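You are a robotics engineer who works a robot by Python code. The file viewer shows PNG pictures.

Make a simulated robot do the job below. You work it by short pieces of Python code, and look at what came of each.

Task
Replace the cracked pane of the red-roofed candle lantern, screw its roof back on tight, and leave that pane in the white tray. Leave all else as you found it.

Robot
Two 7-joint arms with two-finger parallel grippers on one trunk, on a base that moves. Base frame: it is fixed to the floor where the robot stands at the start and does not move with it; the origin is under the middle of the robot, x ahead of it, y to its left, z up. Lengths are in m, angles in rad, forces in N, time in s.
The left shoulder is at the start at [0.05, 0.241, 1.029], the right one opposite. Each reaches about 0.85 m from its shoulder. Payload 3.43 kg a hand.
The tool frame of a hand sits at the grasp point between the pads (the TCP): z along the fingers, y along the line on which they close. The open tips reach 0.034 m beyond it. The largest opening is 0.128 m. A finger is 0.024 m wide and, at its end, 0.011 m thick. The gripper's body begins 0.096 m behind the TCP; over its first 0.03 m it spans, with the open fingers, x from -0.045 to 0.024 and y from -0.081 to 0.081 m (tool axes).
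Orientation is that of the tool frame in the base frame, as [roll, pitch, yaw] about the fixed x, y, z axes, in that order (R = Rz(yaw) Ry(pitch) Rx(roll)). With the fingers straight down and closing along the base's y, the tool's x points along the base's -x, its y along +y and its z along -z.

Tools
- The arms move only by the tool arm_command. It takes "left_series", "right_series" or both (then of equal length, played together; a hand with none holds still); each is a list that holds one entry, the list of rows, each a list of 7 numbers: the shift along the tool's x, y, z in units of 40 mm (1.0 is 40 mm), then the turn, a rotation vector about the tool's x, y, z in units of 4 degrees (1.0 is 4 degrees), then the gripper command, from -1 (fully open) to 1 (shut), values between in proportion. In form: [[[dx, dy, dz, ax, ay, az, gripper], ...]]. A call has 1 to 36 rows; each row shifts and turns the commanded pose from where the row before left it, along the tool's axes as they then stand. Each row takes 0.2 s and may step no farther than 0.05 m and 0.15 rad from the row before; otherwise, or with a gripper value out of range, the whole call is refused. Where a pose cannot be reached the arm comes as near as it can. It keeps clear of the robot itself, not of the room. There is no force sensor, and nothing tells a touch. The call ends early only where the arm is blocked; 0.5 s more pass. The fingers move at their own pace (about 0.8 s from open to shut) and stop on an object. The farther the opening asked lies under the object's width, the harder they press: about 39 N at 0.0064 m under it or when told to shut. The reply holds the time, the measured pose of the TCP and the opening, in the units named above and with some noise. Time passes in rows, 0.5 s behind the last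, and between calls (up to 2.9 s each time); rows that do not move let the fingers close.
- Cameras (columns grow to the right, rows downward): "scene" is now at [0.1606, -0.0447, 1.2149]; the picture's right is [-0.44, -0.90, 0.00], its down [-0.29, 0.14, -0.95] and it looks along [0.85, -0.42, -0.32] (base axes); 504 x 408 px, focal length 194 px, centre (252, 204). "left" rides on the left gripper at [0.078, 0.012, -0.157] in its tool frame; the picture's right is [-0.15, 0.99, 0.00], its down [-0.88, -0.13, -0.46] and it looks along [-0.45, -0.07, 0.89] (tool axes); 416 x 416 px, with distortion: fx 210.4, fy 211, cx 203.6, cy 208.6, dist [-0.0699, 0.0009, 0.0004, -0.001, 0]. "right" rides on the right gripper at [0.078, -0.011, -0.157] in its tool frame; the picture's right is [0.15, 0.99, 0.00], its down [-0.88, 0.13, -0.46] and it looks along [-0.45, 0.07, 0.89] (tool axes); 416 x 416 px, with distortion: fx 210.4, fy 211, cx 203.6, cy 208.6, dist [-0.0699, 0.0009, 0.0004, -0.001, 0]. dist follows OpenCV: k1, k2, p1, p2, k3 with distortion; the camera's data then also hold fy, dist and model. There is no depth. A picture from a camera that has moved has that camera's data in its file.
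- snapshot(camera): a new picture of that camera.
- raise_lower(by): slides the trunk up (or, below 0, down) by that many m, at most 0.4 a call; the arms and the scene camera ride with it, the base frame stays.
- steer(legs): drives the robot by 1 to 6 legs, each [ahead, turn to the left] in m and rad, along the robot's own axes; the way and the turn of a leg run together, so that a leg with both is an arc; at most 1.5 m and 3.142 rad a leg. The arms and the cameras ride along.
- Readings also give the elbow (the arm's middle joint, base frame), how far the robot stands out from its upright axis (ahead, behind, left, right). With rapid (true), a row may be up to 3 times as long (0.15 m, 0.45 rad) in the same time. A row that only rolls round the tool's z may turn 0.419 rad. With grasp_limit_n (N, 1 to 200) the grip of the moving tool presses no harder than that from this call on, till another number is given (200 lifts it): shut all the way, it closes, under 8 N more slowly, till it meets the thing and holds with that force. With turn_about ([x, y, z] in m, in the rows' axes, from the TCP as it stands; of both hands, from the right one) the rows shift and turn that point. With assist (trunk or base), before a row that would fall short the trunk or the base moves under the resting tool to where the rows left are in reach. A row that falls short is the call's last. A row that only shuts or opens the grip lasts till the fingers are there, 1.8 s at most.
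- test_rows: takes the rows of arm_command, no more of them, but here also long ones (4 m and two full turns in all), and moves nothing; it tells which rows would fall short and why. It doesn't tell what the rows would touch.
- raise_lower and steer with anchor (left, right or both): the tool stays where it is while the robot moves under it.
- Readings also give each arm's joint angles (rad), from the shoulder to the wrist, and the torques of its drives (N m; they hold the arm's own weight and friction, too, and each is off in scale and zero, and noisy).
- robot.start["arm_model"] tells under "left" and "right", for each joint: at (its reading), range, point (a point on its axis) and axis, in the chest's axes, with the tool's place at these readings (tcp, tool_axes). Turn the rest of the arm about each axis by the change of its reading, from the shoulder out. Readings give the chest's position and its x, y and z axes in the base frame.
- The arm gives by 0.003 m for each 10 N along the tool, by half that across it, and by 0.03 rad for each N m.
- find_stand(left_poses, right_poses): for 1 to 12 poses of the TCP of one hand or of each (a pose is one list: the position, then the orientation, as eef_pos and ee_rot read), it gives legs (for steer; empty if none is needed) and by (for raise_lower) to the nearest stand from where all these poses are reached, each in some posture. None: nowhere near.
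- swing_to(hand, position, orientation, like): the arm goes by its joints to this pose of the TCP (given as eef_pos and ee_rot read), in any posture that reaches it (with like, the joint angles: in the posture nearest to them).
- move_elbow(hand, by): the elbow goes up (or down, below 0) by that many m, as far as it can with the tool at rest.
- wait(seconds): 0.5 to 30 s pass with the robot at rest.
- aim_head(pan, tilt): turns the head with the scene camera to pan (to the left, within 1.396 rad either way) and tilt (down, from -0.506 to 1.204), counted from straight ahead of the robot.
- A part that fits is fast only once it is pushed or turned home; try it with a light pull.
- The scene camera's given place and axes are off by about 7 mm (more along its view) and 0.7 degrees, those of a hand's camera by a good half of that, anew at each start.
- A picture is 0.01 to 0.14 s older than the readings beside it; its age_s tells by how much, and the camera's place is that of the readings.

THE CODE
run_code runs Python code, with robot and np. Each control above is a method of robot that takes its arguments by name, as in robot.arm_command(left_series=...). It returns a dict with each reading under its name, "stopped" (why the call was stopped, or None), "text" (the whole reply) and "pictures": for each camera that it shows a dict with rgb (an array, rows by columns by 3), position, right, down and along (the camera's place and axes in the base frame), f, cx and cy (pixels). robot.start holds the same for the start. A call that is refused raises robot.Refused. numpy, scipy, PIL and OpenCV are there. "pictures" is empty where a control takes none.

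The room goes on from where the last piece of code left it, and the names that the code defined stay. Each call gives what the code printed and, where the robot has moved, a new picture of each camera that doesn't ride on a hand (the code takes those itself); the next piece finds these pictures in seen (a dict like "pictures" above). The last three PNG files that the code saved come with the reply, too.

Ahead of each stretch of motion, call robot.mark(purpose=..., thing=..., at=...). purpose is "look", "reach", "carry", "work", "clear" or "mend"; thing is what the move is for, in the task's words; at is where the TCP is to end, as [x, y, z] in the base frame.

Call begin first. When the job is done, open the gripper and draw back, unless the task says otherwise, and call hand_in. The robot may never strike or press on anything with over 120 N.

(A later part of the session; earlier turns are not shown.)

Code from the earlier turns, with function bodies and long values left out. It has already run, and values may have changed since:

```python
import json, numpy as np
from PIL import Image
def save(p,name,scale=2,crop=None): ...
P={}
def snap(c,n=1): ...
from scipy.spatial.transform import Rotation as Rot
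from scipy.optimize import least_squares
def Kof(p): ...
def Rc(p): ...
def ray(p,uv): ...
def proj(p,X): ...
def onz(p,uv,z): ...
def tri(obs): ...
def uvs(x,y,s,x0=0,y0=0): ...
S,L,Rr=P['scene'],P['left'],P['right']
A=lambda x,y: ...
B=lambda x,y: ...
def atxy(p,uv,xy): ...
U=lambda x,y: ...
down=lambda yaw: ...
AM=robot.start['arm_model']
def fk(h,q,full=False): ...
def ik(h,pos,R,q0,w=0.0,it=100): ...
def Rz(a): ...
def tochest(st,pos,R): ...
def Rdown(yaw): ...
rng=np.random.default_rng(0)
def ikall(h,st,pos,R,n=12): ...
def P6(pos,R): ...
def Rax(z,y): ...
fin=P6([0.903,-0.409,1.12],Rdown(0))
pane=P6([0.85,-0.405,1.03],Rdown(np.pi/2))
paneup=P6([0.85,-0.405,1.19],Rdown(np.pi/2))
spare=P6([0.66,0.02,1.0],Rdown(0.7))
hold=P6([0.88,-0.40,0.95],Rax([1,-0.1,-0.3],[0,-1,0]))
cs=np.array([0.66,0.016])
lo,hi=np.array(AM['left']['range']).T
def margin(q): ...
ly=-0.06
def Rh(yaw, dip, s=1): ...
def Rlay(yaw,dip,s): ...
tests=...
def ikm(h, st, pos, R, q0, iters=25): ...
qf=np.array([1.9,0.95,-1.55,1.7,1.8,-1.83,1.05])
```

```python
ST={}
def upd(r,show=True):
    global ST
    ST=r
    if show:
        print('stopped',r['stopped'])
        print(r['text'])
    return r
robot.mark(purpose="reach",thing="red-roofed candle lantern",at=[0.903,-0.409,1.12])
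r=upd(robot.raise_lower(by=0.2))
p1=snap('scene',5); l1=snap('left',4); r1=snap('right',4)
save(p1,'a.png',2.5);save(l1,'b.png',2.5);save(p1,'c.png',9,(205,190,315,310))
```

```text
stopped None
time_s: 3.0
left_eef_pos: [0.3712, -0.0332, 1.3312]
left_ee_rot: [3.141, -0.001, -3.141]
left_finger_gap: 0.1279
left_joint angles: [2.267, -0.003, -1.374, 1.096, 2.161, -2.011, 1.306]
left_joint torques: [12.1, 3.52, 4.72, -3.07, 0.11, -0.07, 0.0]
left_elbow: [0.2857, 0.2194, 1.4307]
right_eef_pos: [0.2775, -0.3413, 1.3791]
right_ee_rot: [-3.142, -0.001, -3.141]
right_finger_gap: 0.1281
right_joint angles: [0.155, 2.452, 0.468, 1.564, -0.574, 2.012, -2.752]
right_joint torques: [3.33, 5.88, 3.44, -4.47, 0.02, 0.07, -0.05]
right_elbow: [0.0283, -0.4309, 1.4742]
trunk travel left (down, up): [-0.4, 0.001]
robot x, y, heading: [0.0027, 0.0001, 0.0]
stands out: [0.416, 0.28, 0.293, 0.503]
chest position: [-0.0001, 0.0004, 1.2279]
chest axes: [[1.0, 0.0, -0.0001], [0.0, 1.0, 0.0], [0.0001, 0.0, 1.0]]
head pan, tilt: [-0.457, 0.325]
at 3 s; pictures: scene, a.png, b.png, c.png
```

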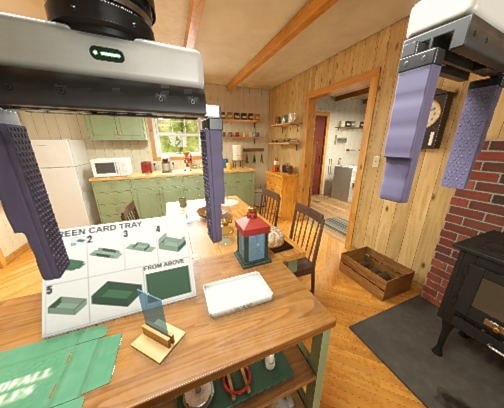

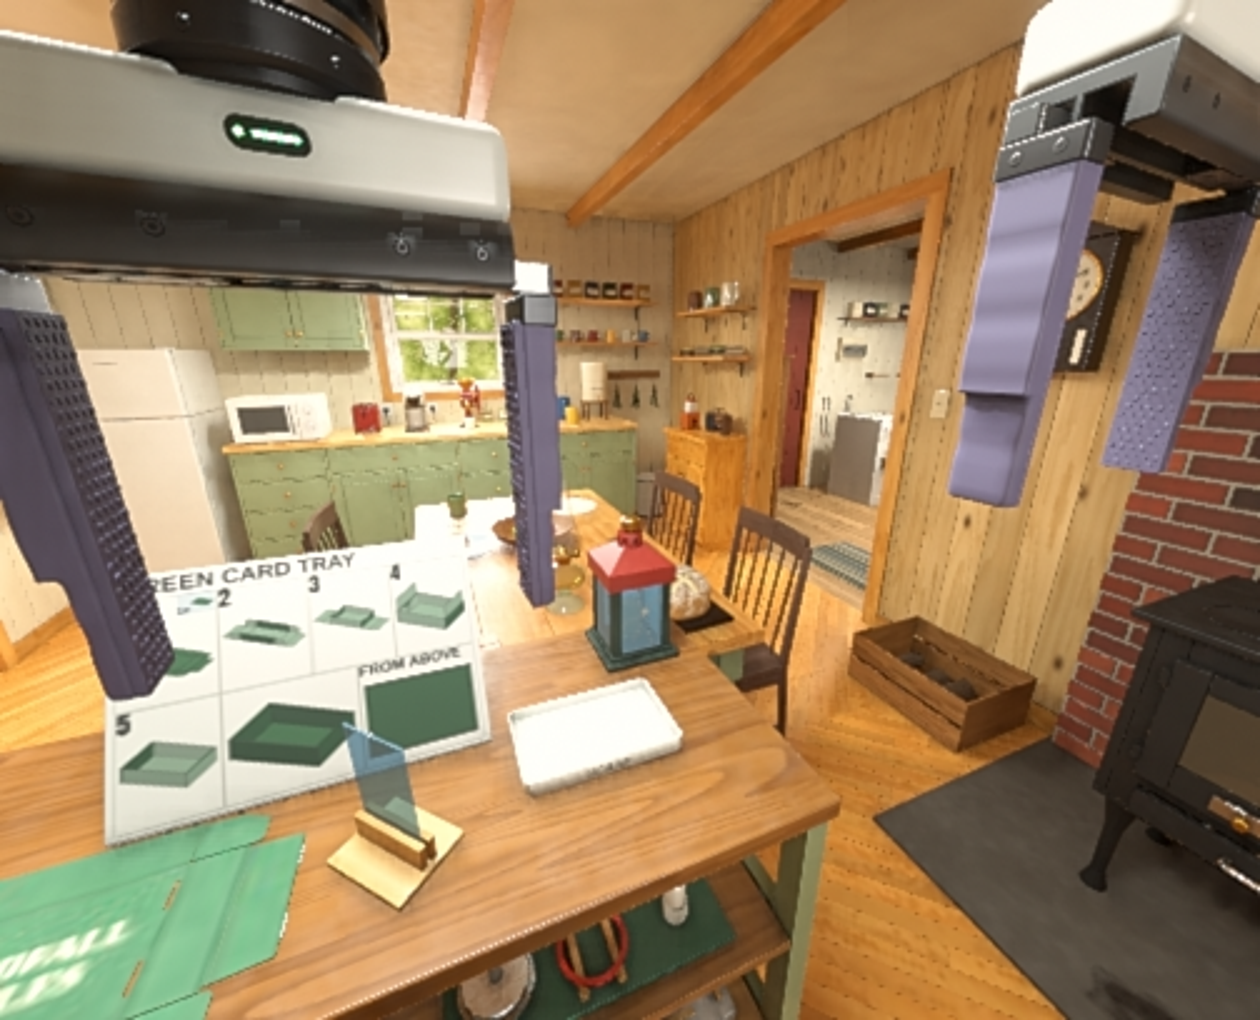

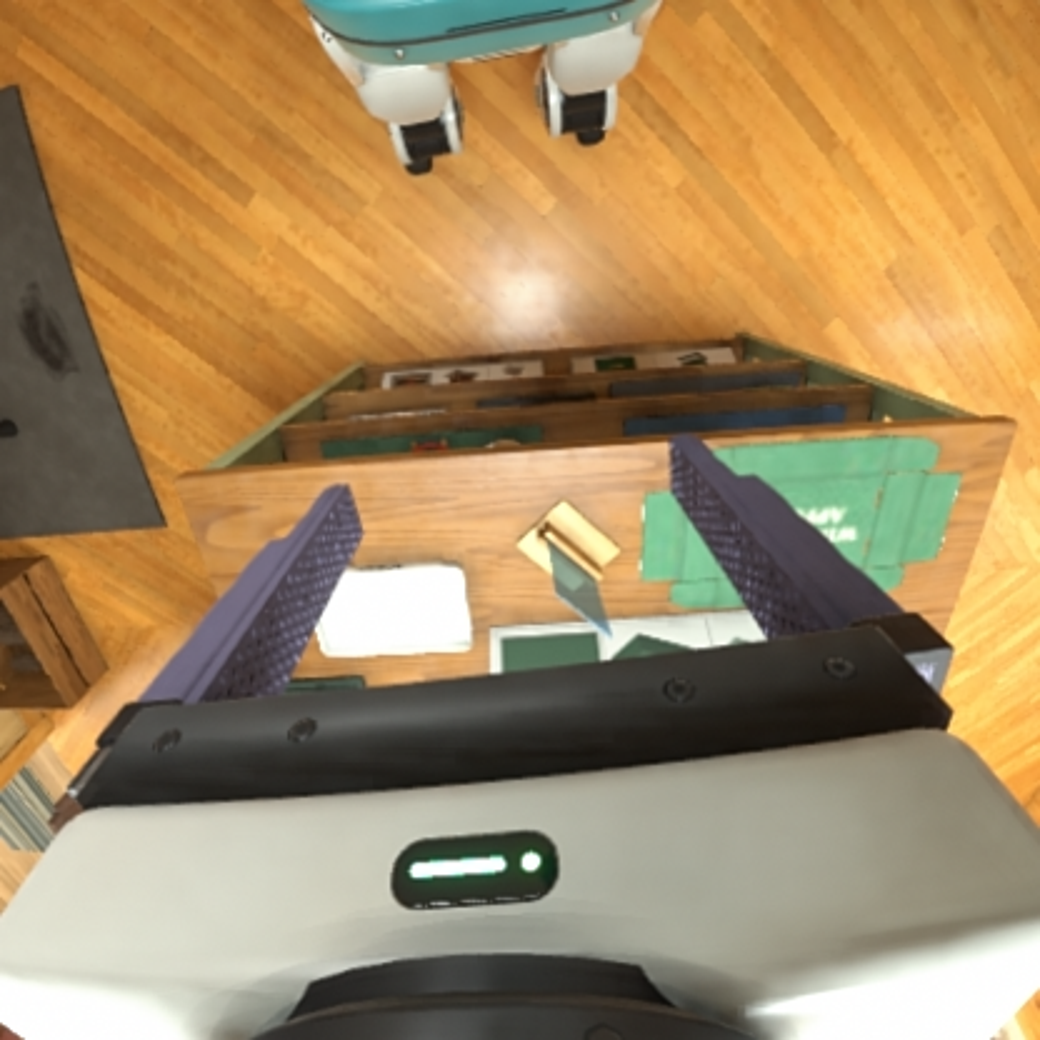

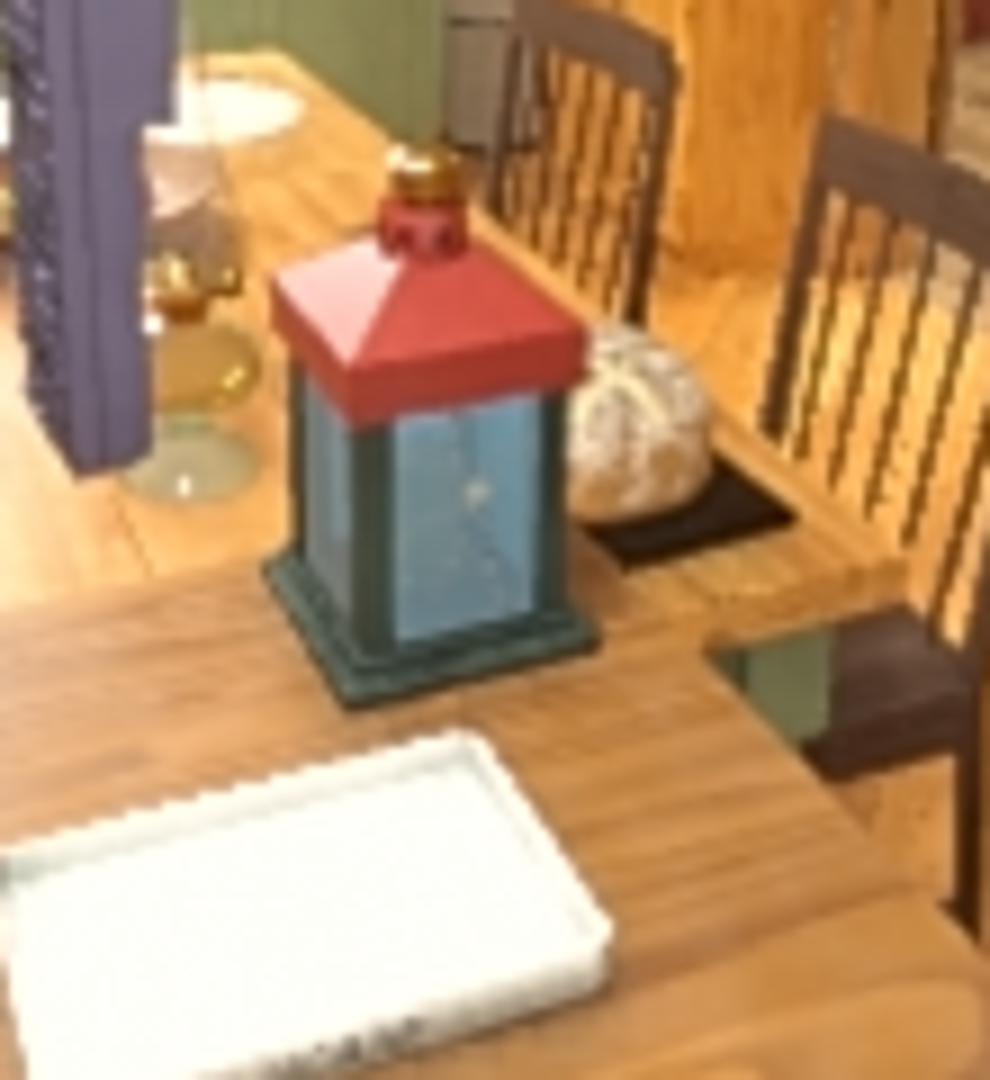

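```python
C=lambda x,y: uvs(x,y,9,205,190)
print('corner',tri([(S,U(861,662)),(p1,U(839,800))]), tri([(L,U(64,556)),(l1,U(178,478))]))
print('stand n',tri([(S,B(415,835)),(p1,U(400,906))]),tri([(L,U(582,587)),(l1,U(563,501))]))
print('finial',tri([(S,A(422,165)),(p1,C(425,175))]))
print('crack',tri([(S,A(479,505)),(p1,C(476,491))]))
print('roof near',tri([(S,A(350,343)),(p1,C(350,368))]),'roof right',tri([(S,A(600,322)),(p1,C(588,328))]),'roof left',tri([(S,A(260,298)),(p1,C(272,275))]))
print('spare top far',tri([(S,B(195,120)),(p1,U(343,723)),(l1,U(611,637))]))
print('spare top near',tri([(S,B(430,178)),(p1,U(404,751)),(l1,U(553,588))]))
for uv in [(517,545),(563,501),(621,550),(178,478),(1017,421),(460,566),(472,650),(322,657)]: print(uv,onz(l1,U(*uv),0.872))
print('front wheels',onz(l1,U(418,175),0.05),onz(l1,U(591,145),0.05))
print('dining corner',tri([(S,A(950,700)),(p1,C(905,560))]))
def drive(p,legs,n=40):
    x,y,t=p;out=[]
    for d,a in legs:
        for i in range(n):
            x+=d/n*np.cos(t+a/n/2);y+=d/n*np.sin(t+a/n/2);t+=a/n;out.append((x,y,t))
    return np.array(out)
goal=np.array([0.51,-0.80,0.26])
def mk(v): return [[0.1*abs(v[0]),v[0]],[v[1],0],[0.30*(goal[2]-v[0]),goal[2]-v[0]]]
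s=least_squares(lambda v: drive((0.0027,0,0),mk(v))[-1,:2]-goal[:2],[-1.45,0.45]); legs=mk(s.x); print(legs)
pth=drive((0.0027,0,0),legs)
def clear(pth,cn=np.array([0.474,-0.503])):
    edge=np.array([cn+t*np.array([1,-0.08]) for t in np.linspace(0,.55,30)]+[cn+t*np.array([0.08,1]) for t in np.linspace(0,1,50)])
    out=[]
    for x,y,t in pth:
        e=(edge-[x,y])@Rz(t)[:2,:2]
        d1=np.hypot(np.maximum(np.maximum(e[:,0]-0.05,-0.28-e[:,0]),0),np.maximum(abs(e[:,1])-0.245,0)).min()
        d2=np.hypot(np.maximum(np.maximum(e[:,0]-0.27,-0.28-e[:,0]),0),np.maximum(abs(e[:,1])-0.18,0)).min()
        out.append(min(d1,d2))
    return np.array(out)
print(clear(pth)[::6],clear(pth).min())
```

```text
corner (array([ 0.4552, -0.4735,  0.8869]), [array([0.5, 0.1]), array([-0.5, -0.2])]) (array([ 0.4768, -0.4795,  0.8772]), [array([0.5, 0.5]), array([-0.3, -0.4])])
stand n (array([0.554 , 0.0127, 0.8964]), [array([-0.1,  0. ]), array([ 0.1, -0. ])]) (array([0.5929, 0.0063, 0.8577]), [array([-0.1,  0. ]), array([ 0.1, -0. ])])
finial (array([ 0.8786, -0.3965,  1.1222]), [array([ 0.2, -0. ]), array([-0.1,  0. ])])
crack (array([ 0.8216, -0.3964,  0.978 ]), [array([0., 0.]), array([-0., -0.])])
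roof near (array([ 0.8207, -0.3324,  1.0582]), [array([-0.4, -0. ]), array([ 0.3, -0. ])]) roof right (array([ 0.81  , -0.4498,  1.0584]), [array([0.1, 0. ]), array([-0.1, -0. ])]) roof left (array([ 0.9419, -0.3403,  1.0557]), [array([ 0., -0.]), array([-0.,  0.])])
spare top far (array([0.6725, 0.0407, 1.0386]), [array([1.6, 0.2]), array([ 1.6, -1.9]), array([ 2.4, -1.5])])
spare top near (array([ 0.5985, -0.0152,  1.0415]), [array([1.7, 0.1]), array([ 1.3, -1.8]), array([ 2.4, -1.3])])
(517, 545) [ 0.6418 -0.0624  0.872 ]
(563, 501) [0.5862 0.0054 0.872 ]
(621, 550) [0.6703 0.0761 0.872 ]
(178, 478) [ 0.4798 -0.4829  0.872 ]
(1017, 421) [0.5573 0.604  0.872 ]
(460, 566) [ 0.6631 -0.1446  0.872 ]
(472, 650) [ 0.8116 -0.155   0.872 ]
(322, 657) [ 0.7934 -0.3861  0.872 ]
front wheels [ 0.0829 -0.2078  0.05  ] [0.0806 0.2018 0.05  ]
dining corner (array([ 0.9419, -0.7978,  0.7573]), [array([-1. , -0.2]), array([1. , 0.2])])
[[np.float64(0.14998727573157322), np.float64(-1.4998727573157322)], [np.float64(0.4395064723586261), 0], [np.float64(0.5279618271947196), np.float64(1.7598727573157322)]]
[0.229  0.1856 0.1431 0.1186 0.1136 0.1283 0.1559 0.1485 0.1385 0.1286
 0.1188 0.1091 0.0992 0.0966 0.0965 0.0937 0.0883 0.0805 0.071  0.0591] 0.034160739830931874
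at 3 s; pictures: none, as the robot has not moved
```

```python
robot.mark(purpose="look",thing="red-roofed candle lantern",at=[0.89,-0.40,1.12])
r=upd(robot.aim_head(pan=0.78,tilt=0.72),False)
robot.mark(purpose="reach",thing="red-roofed candle lantern",at=[0.89,-0.40,1.12])
r=upd(robot.steer(legs=[[float(a),float(b)] for a,b in legs[:2]]))
p2=snap('scene',4); l2=snap('left',3)
save(p2,'a.png',2.5);save(l2,'b.png',2)
```

```text
stopped None
time_s: 11.2
left_eef_pos: [0.1432, -0.9044, 1.3317]
left_ee_rot: [-3.141, 0.001, 1.66]
left_finger_gap: 0.1279
left_joint angles: [2.269, -0.005, -1.372, 1.091, 2.159, -2.014, 1.304]
left_joint torques: [12.0, 4.2, 4.49, -2.88, -0.08, 0.11, 0.04]
left_elbow: [0.3841, -0.7957, 1.4322]
right_eef_pos: [-0.1728, -0.8397, 1.38]
right_ee_rot: [-3.141, 0.001, 1.663]
right_finger_gap: 0.1281
right_joint angles: [0.155, 2.452, 0.469, 1.564, -0.574, 2.012, -2.751]
right_joint torques: [3.86, 5.06, 3.22, -3.78, -0.08, -0.13, 0.02]
right_elbow: [-0.2841, -0.5994, 1.4712]
trunk travel left (down, up): [-0.399, 0.002]
robot x, y, heading: [0.1368, -0.5301, -1.485]
stands out: [0.415, 0.28, 0.293, 0.503]
chest position: [0.142, -0.531, 1.227]
chest axes: [[0.0915, -0.9958, 0.001], [0.9958, 0.0915, 0.0], [-0.0001, 0.001, 1.0]]
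head pan, tilt: [0.78, 0.721]
at 11 s; pictures: scene, a.png, b.png
```

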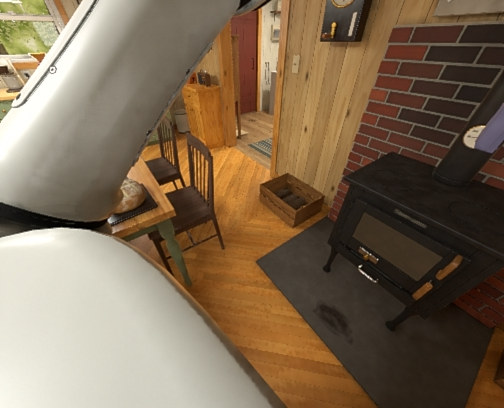

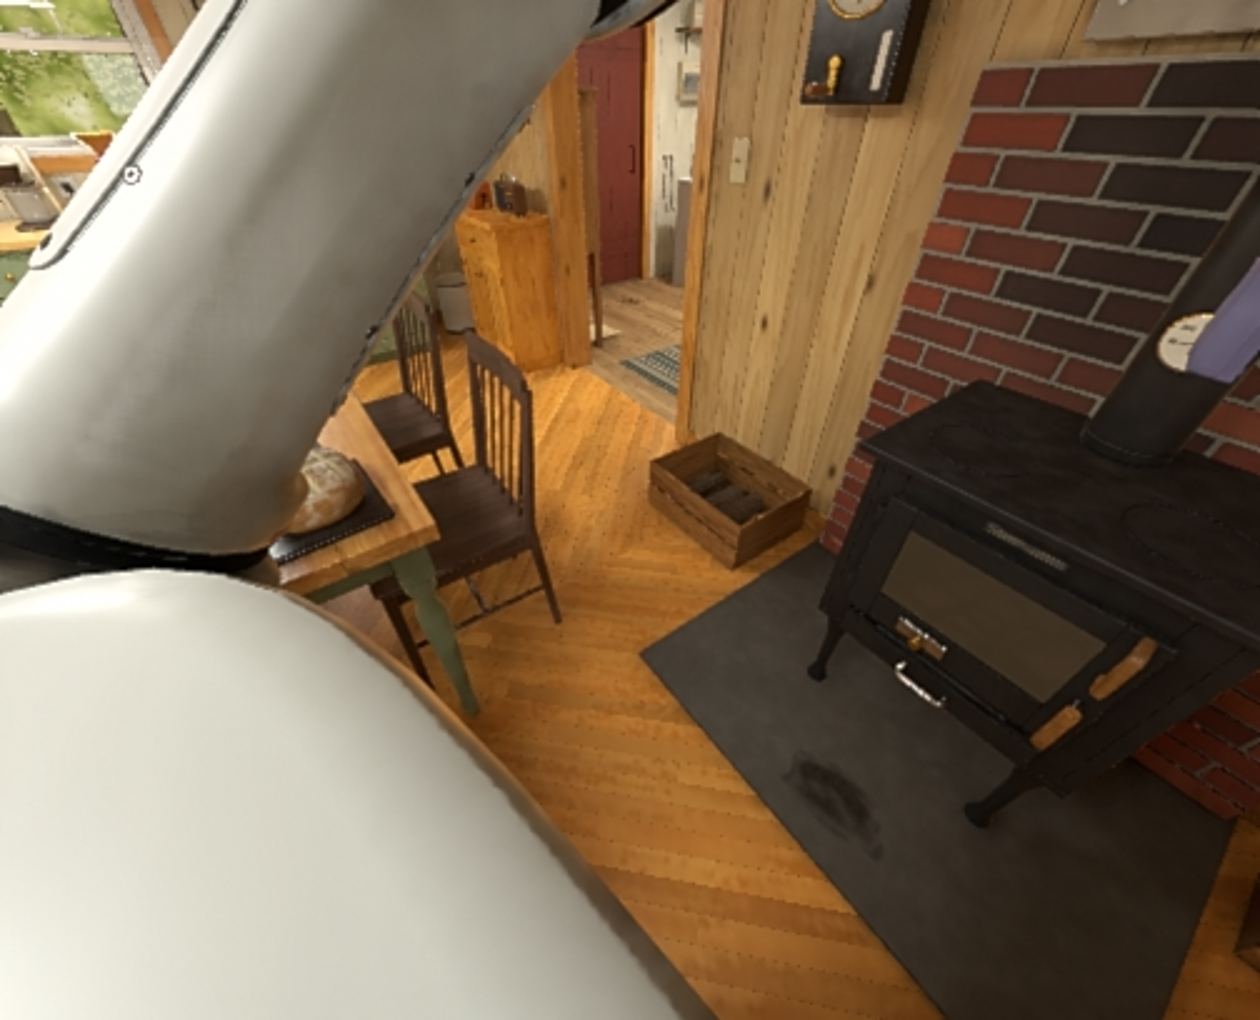

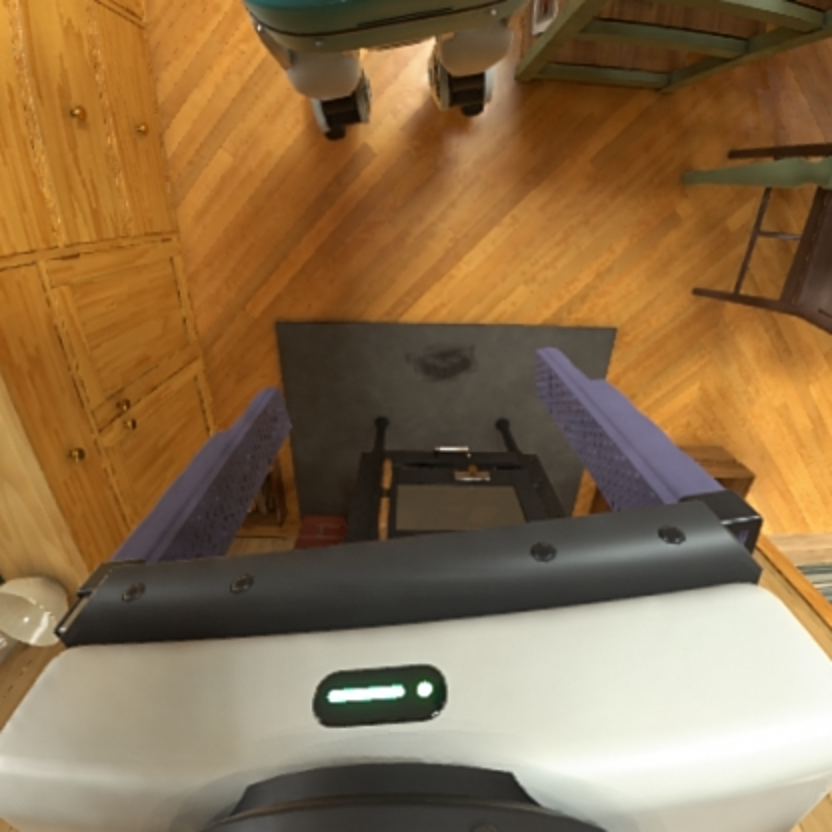

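```python
print('dining leg',onz(l2,uvs(685,178,2),0),onz(p2,U(473,714),0),'chair',onz(l2,uvs(695,291,2),0),'work legs',onz(l2,uvs(520,80,2),0),onz(l2,uvs(662,90,2),0))
print('dining corner',tri([(p1,C(905,560)),(p2,U(438,530))]))
cur=ST['robot x, y, heading']
print(drive(cur,[[0.53,1.745]])[-1], clear(drive(cur,[[0.53,1.745]])).min())
r=upd(robot.steer(legs=[[0.53,1.745]]))
p3=snap('scene',5); l3=snap('left',4); r3=snap('right',3)
save(p3,'a.png',2.5);save(l3,'b.png',2.5);save(r3,'c.png',2)
```

```text
dining leg [ 1.0523 -0.7693  0.    ] [ 1.0254 -0.7404  0.    ] chair [ 1.1644 -1.1362 -0.    ] work legs [ 0.4996 -0.495   0.    ] [ 0.9373 -0.5221  0.    ]
dining corner (array([ 0.9603, -0.8082,  0.744 ]), [array([0.1, 0.2]), array([-0.1, -0.2])])
[ 0.5175 -0.7976  0.26  ] 0.030894334546411113
stopped None
time_s: 16.1
left_eef_pos: [0.9011, -0.7352, 1.3311]
left_ee_rot: [3.142, -0.001, -2.872]
left_finger_gap: 0.1279
left_joint angles: [2.267, -0.003, -1.372, 1.093, 2.159, -2.012, 1.304]
left_joint torques: [12.03, 3.35, 4.54, -2.89, 0.1, -0.03, 0.0]
left_elbow: [0.7508, -0.5146, 1.4303]
right_eef_pos: [0.8927, -1.0575, 1.3804]
right_ee_rot: [-3.14, 0.0, -2.872]
right_finger_gap: 0.1281
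right_joint angles: [0.154, 2.452, 0.471, 1.564, -0.572, 2.012, -2.751]
right_joint torques: [3.93, 5.19, 3.12, -4.18, -0.01, -0.02, -0.03]
right_elbow: [0.6771, -1.2109, 1.4698]
trunk travel left (down, up): [-0.399, 0.002]
robot x, y, heading: [0.5326, -0.8024, 0.268]
stands out: [0.417, 0.28, 0.293, 0.503]
chest position: [0.5343, -0.8034, 1.2277]
chest axes: [[0.964, 0.266, -0.0003], [-0.266, 0.964, -0.0001], [0.0003, 0.0002, 1.0]]
head pan, tilt: [0.78, 0.723]
cut short: leg 1
at 16 s; pictures: scene, a.png, b.png, c.png
```

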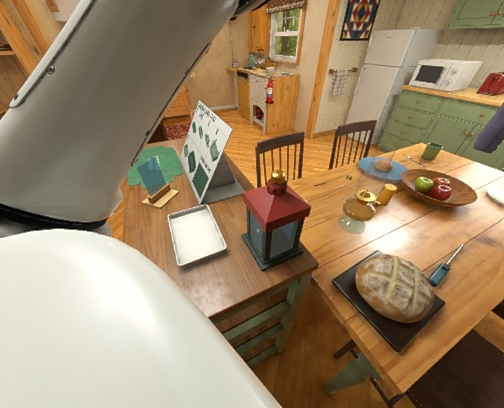

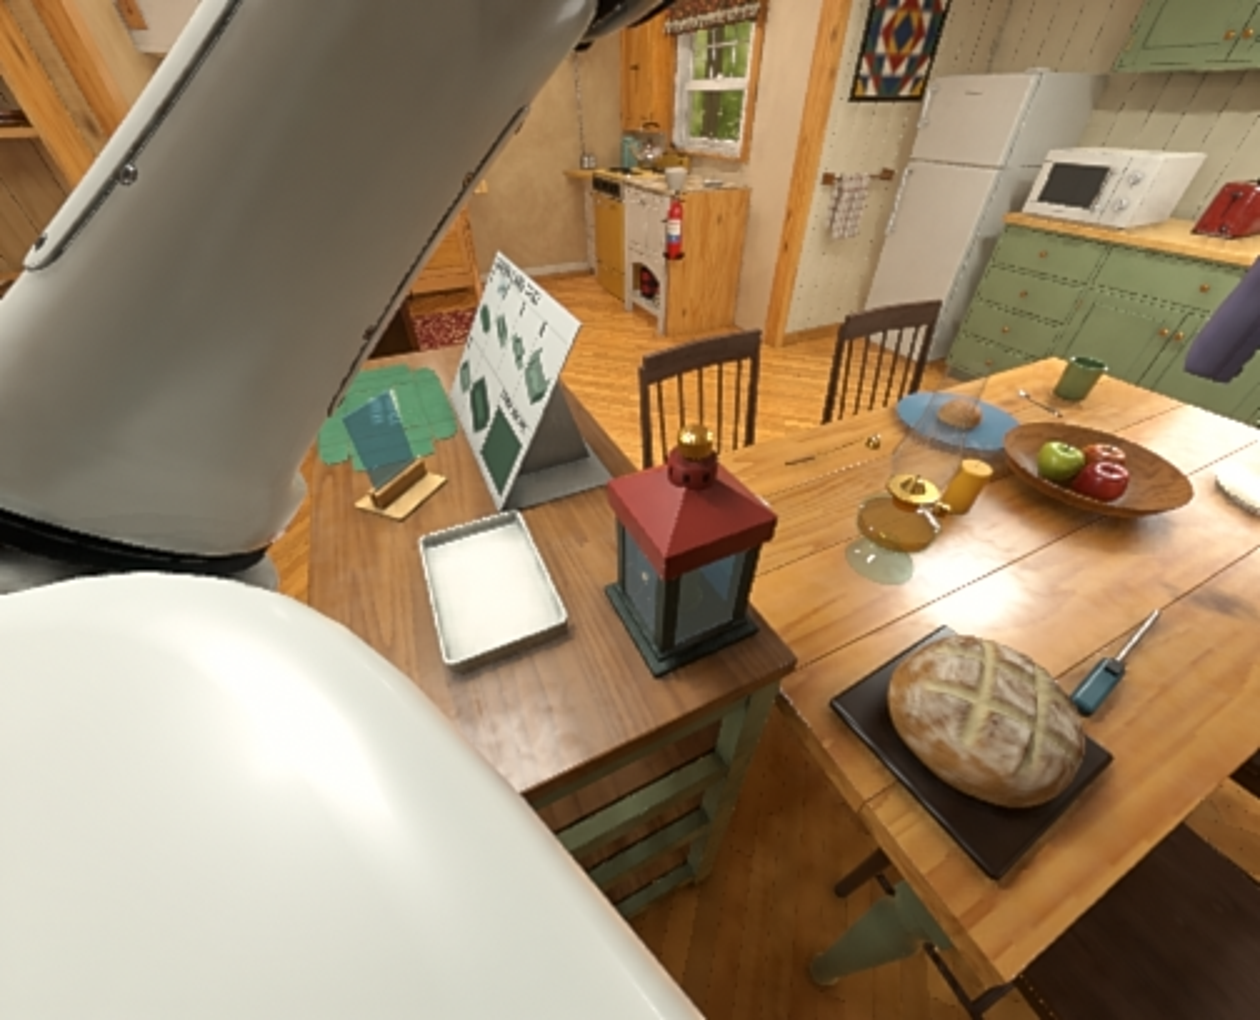

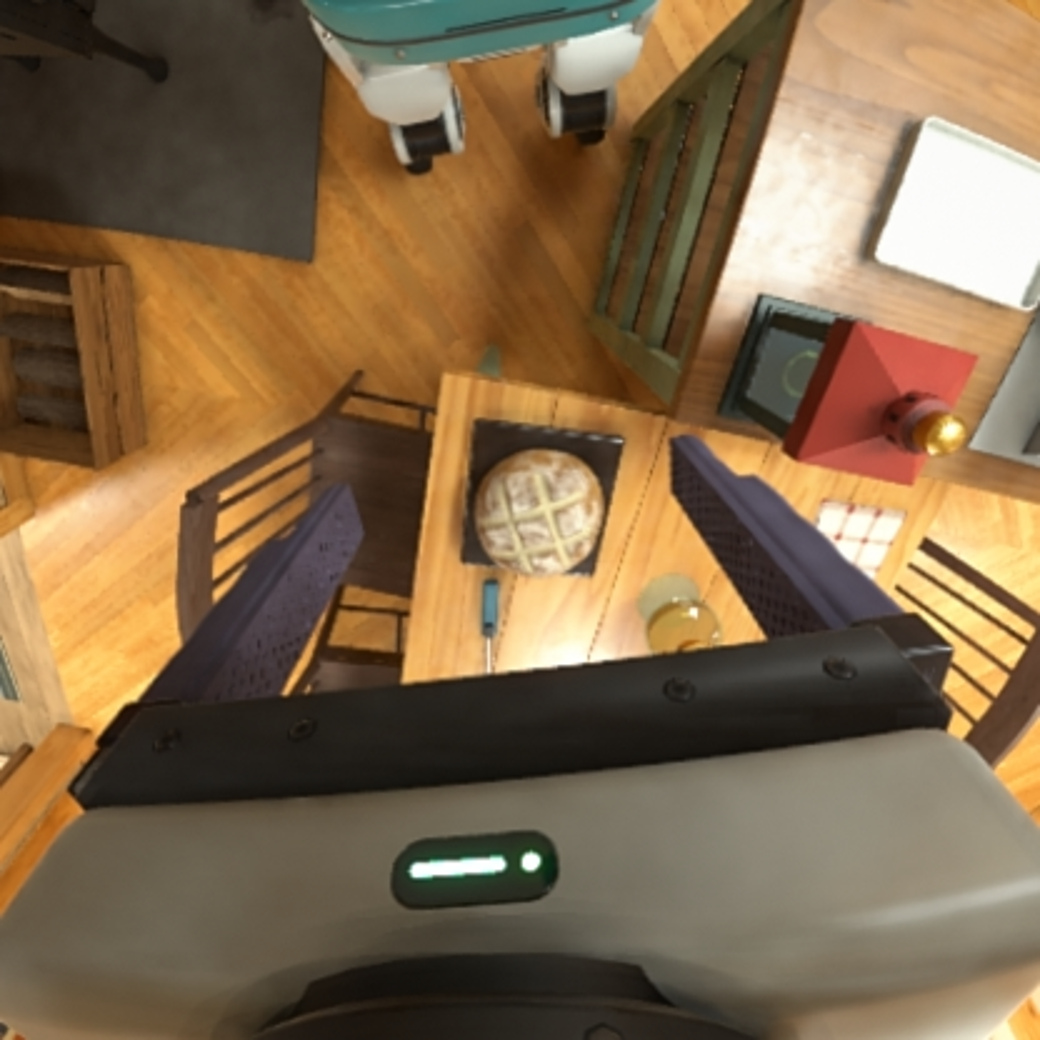

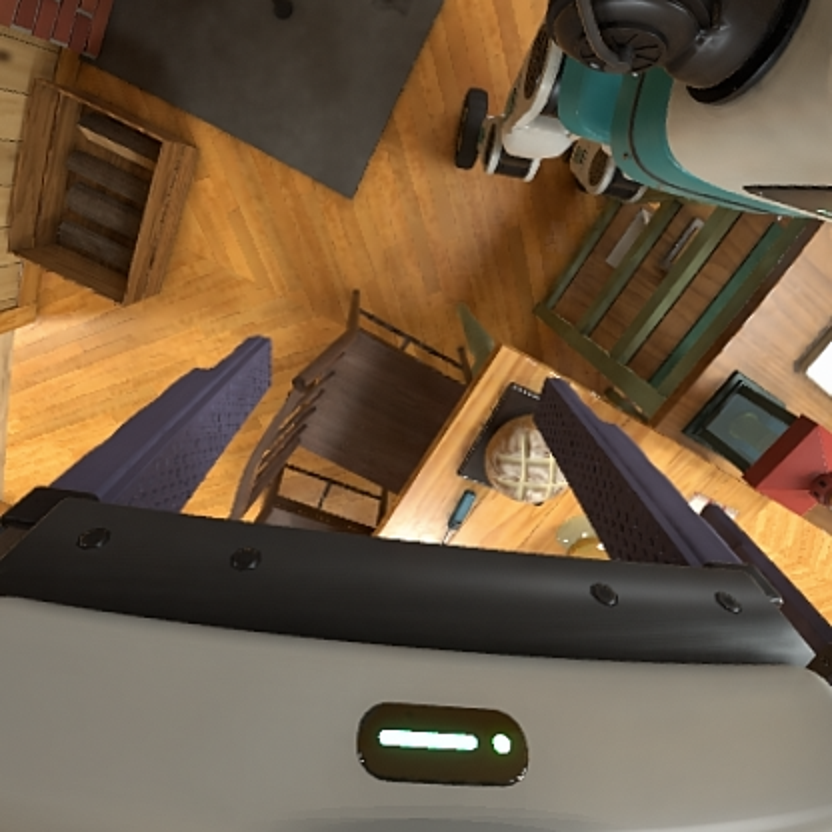

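```python
p3=snap('scene',10); l3=snap('left',10)
def enh(p,g=0.7):
    q=dict(p); q['rgb']=255*(np.clip(p['rgb'],0,255)/255)**g; return q
save(enh(p3),'a.png',10,(230,162,325,275));save(enh(l3),'b.png',9,(280,105,400,205));save(enh(p3),'c.png',8,(125,145,235,275))
```

```text
at 16 s; pictures: a.png, b.png, c.png
```

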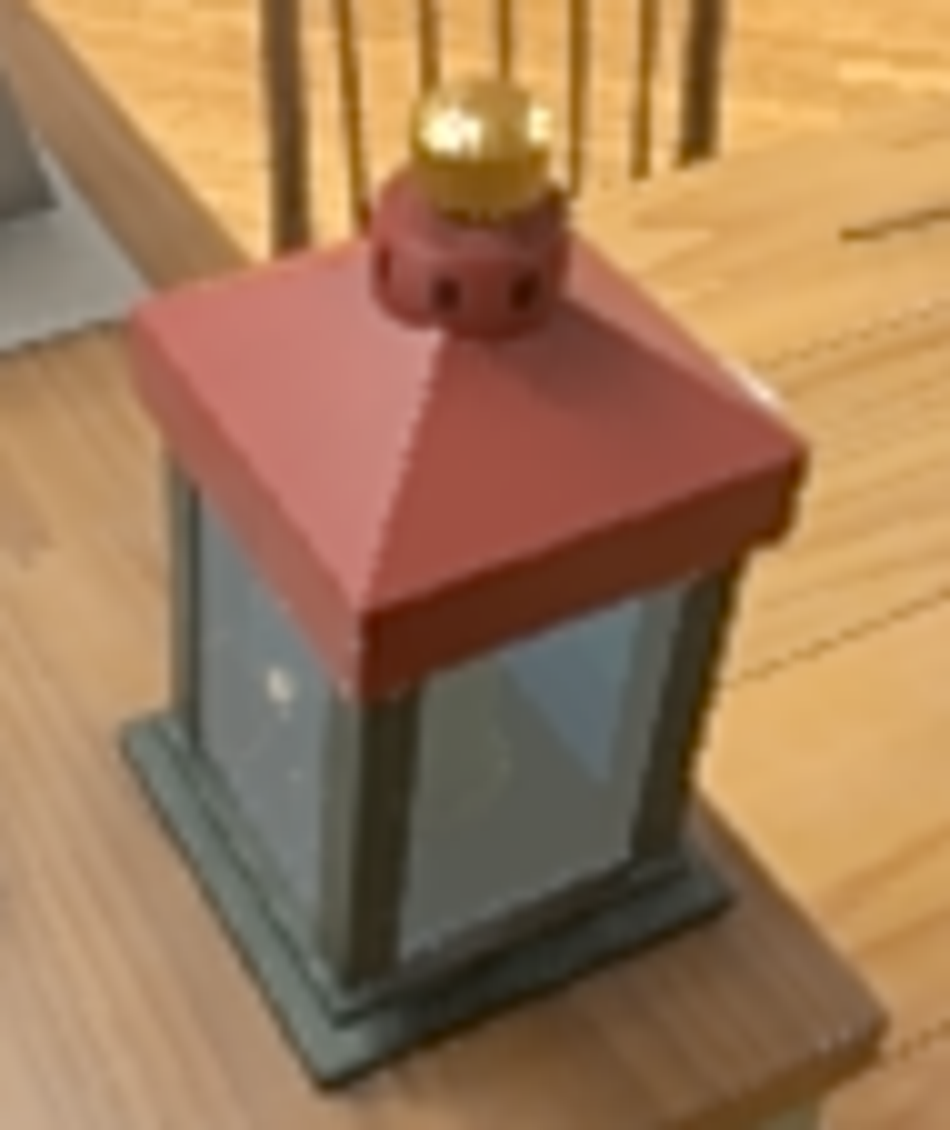

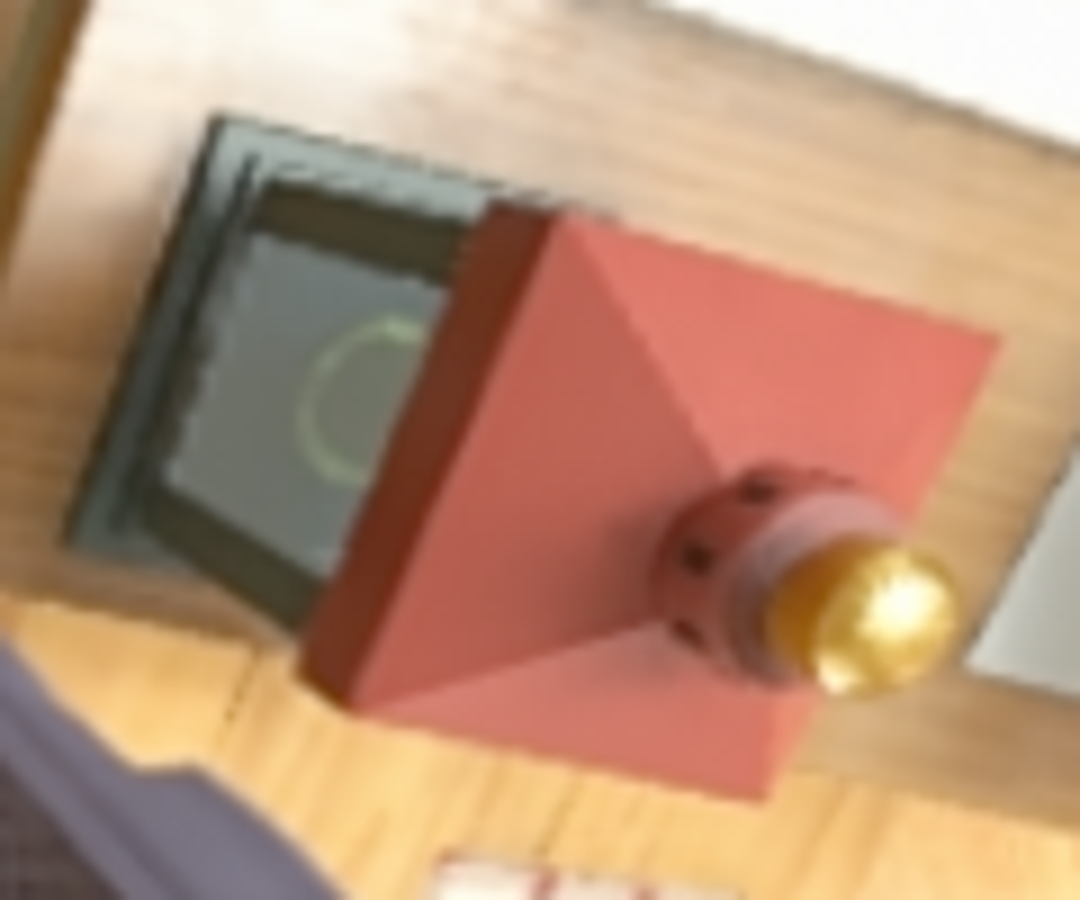

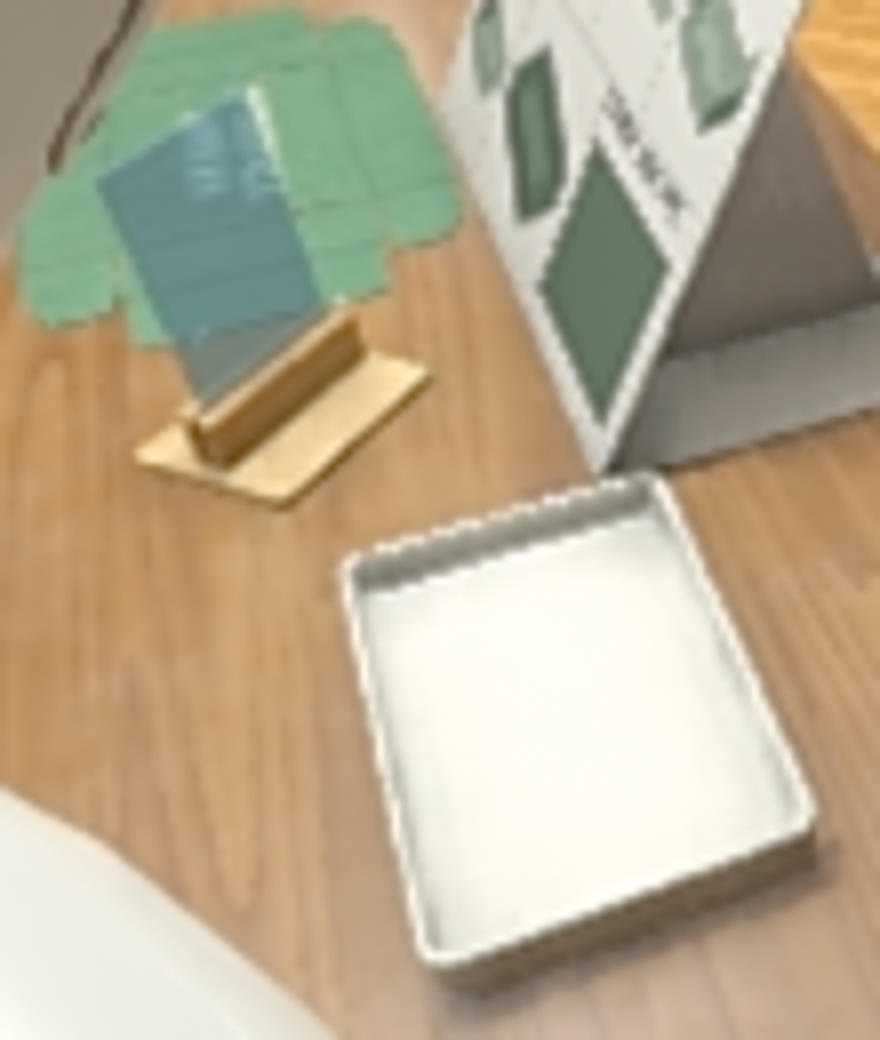

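```python
r3=snap('right',8)
def pair(ps,crops,s,name):
    ims=[Image.fromarray(np.clip(p['rgb'],0,255).astype(np.uint8)).crop(c) for p,c in zip(ps,crops)]
    ims=[i.resize((i.width*s,i.height*s),Image.BICUBIC) for i in ims]
    W=sum(i.width for i in ims);H=max(i.height for i in ims);o=Image.new('RGB',(W,H));x=0
    for i in ims:o.paste(i,(x,0));x+=i.width
    o.save(name)
pair([enh(l1),enh(l1)],[(105,180,155,230),(255,165,305,215)],12,'a.png')
pair([enh(r1),enh(r3)],[(100,155,150,205),(255,178,305,228)],12,'b.png')
save(enh(r3),'c.png',10,(330,170,416,270))
def cam_nom(h):
    p=P[h]; R=Rot.from_euler('xyz',robot.start[h+'_ee_rot']).as_matrix(); t=np.array(robot.start[h+'_eef_pos'])
    return R.T@(p['position']-t),R.T@Rc(p)
for h in['left','right']:
    t,R=cam_nom(h);print(t,R.T)
    pp=dict(P[h]);pp['position']=t;pp['right'],pp['down'],pp['along']=R.T
    for y in(-0.064,0.064):
        print(h,y,proj(pp,[[0.012,y,0.034],[-0.012,y,0.034],[0.012,y+np.sign(y)*0.011,0.034]]).round(1).tolist())
s_=robot.snapshot(camera='left');print(s_.keys());print(s_['text'])
```

```text
[ 0.0759  0.0107 -0.1559] [[-0.1471  0.9891  0.001 ]
 [-0.8801 -0.1304 -0.4565]
 [-0.4514 -0.068   0.8897]]
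left -0.064 [[137.4, 187.3], [144.0, 209.1], [126.6, 188.9]]
left 0.064 [[270.3, 168.4], [270.5, 192.0], [282.0, 166.9]]
[ 0.0781 -0.0122 -0.1591] [[ 0.1479  0.989  -0.0003]
 [-0.8796  0.1314 -0.4572]
 [-0.4521  0.0679  0.8894]]
right -0.064 [[139.3, 169.6], [138.9, 192.7], [127.7, 168.0]]
right 0.064 [[269.7, 188.2], [263.1, 209.5], [280.2, 189.8]]
dict_keys(['stopped', 'text', 'taken', 'pictures'])
taken
at 16 s; pictures: a.png, b.png, c.png
```

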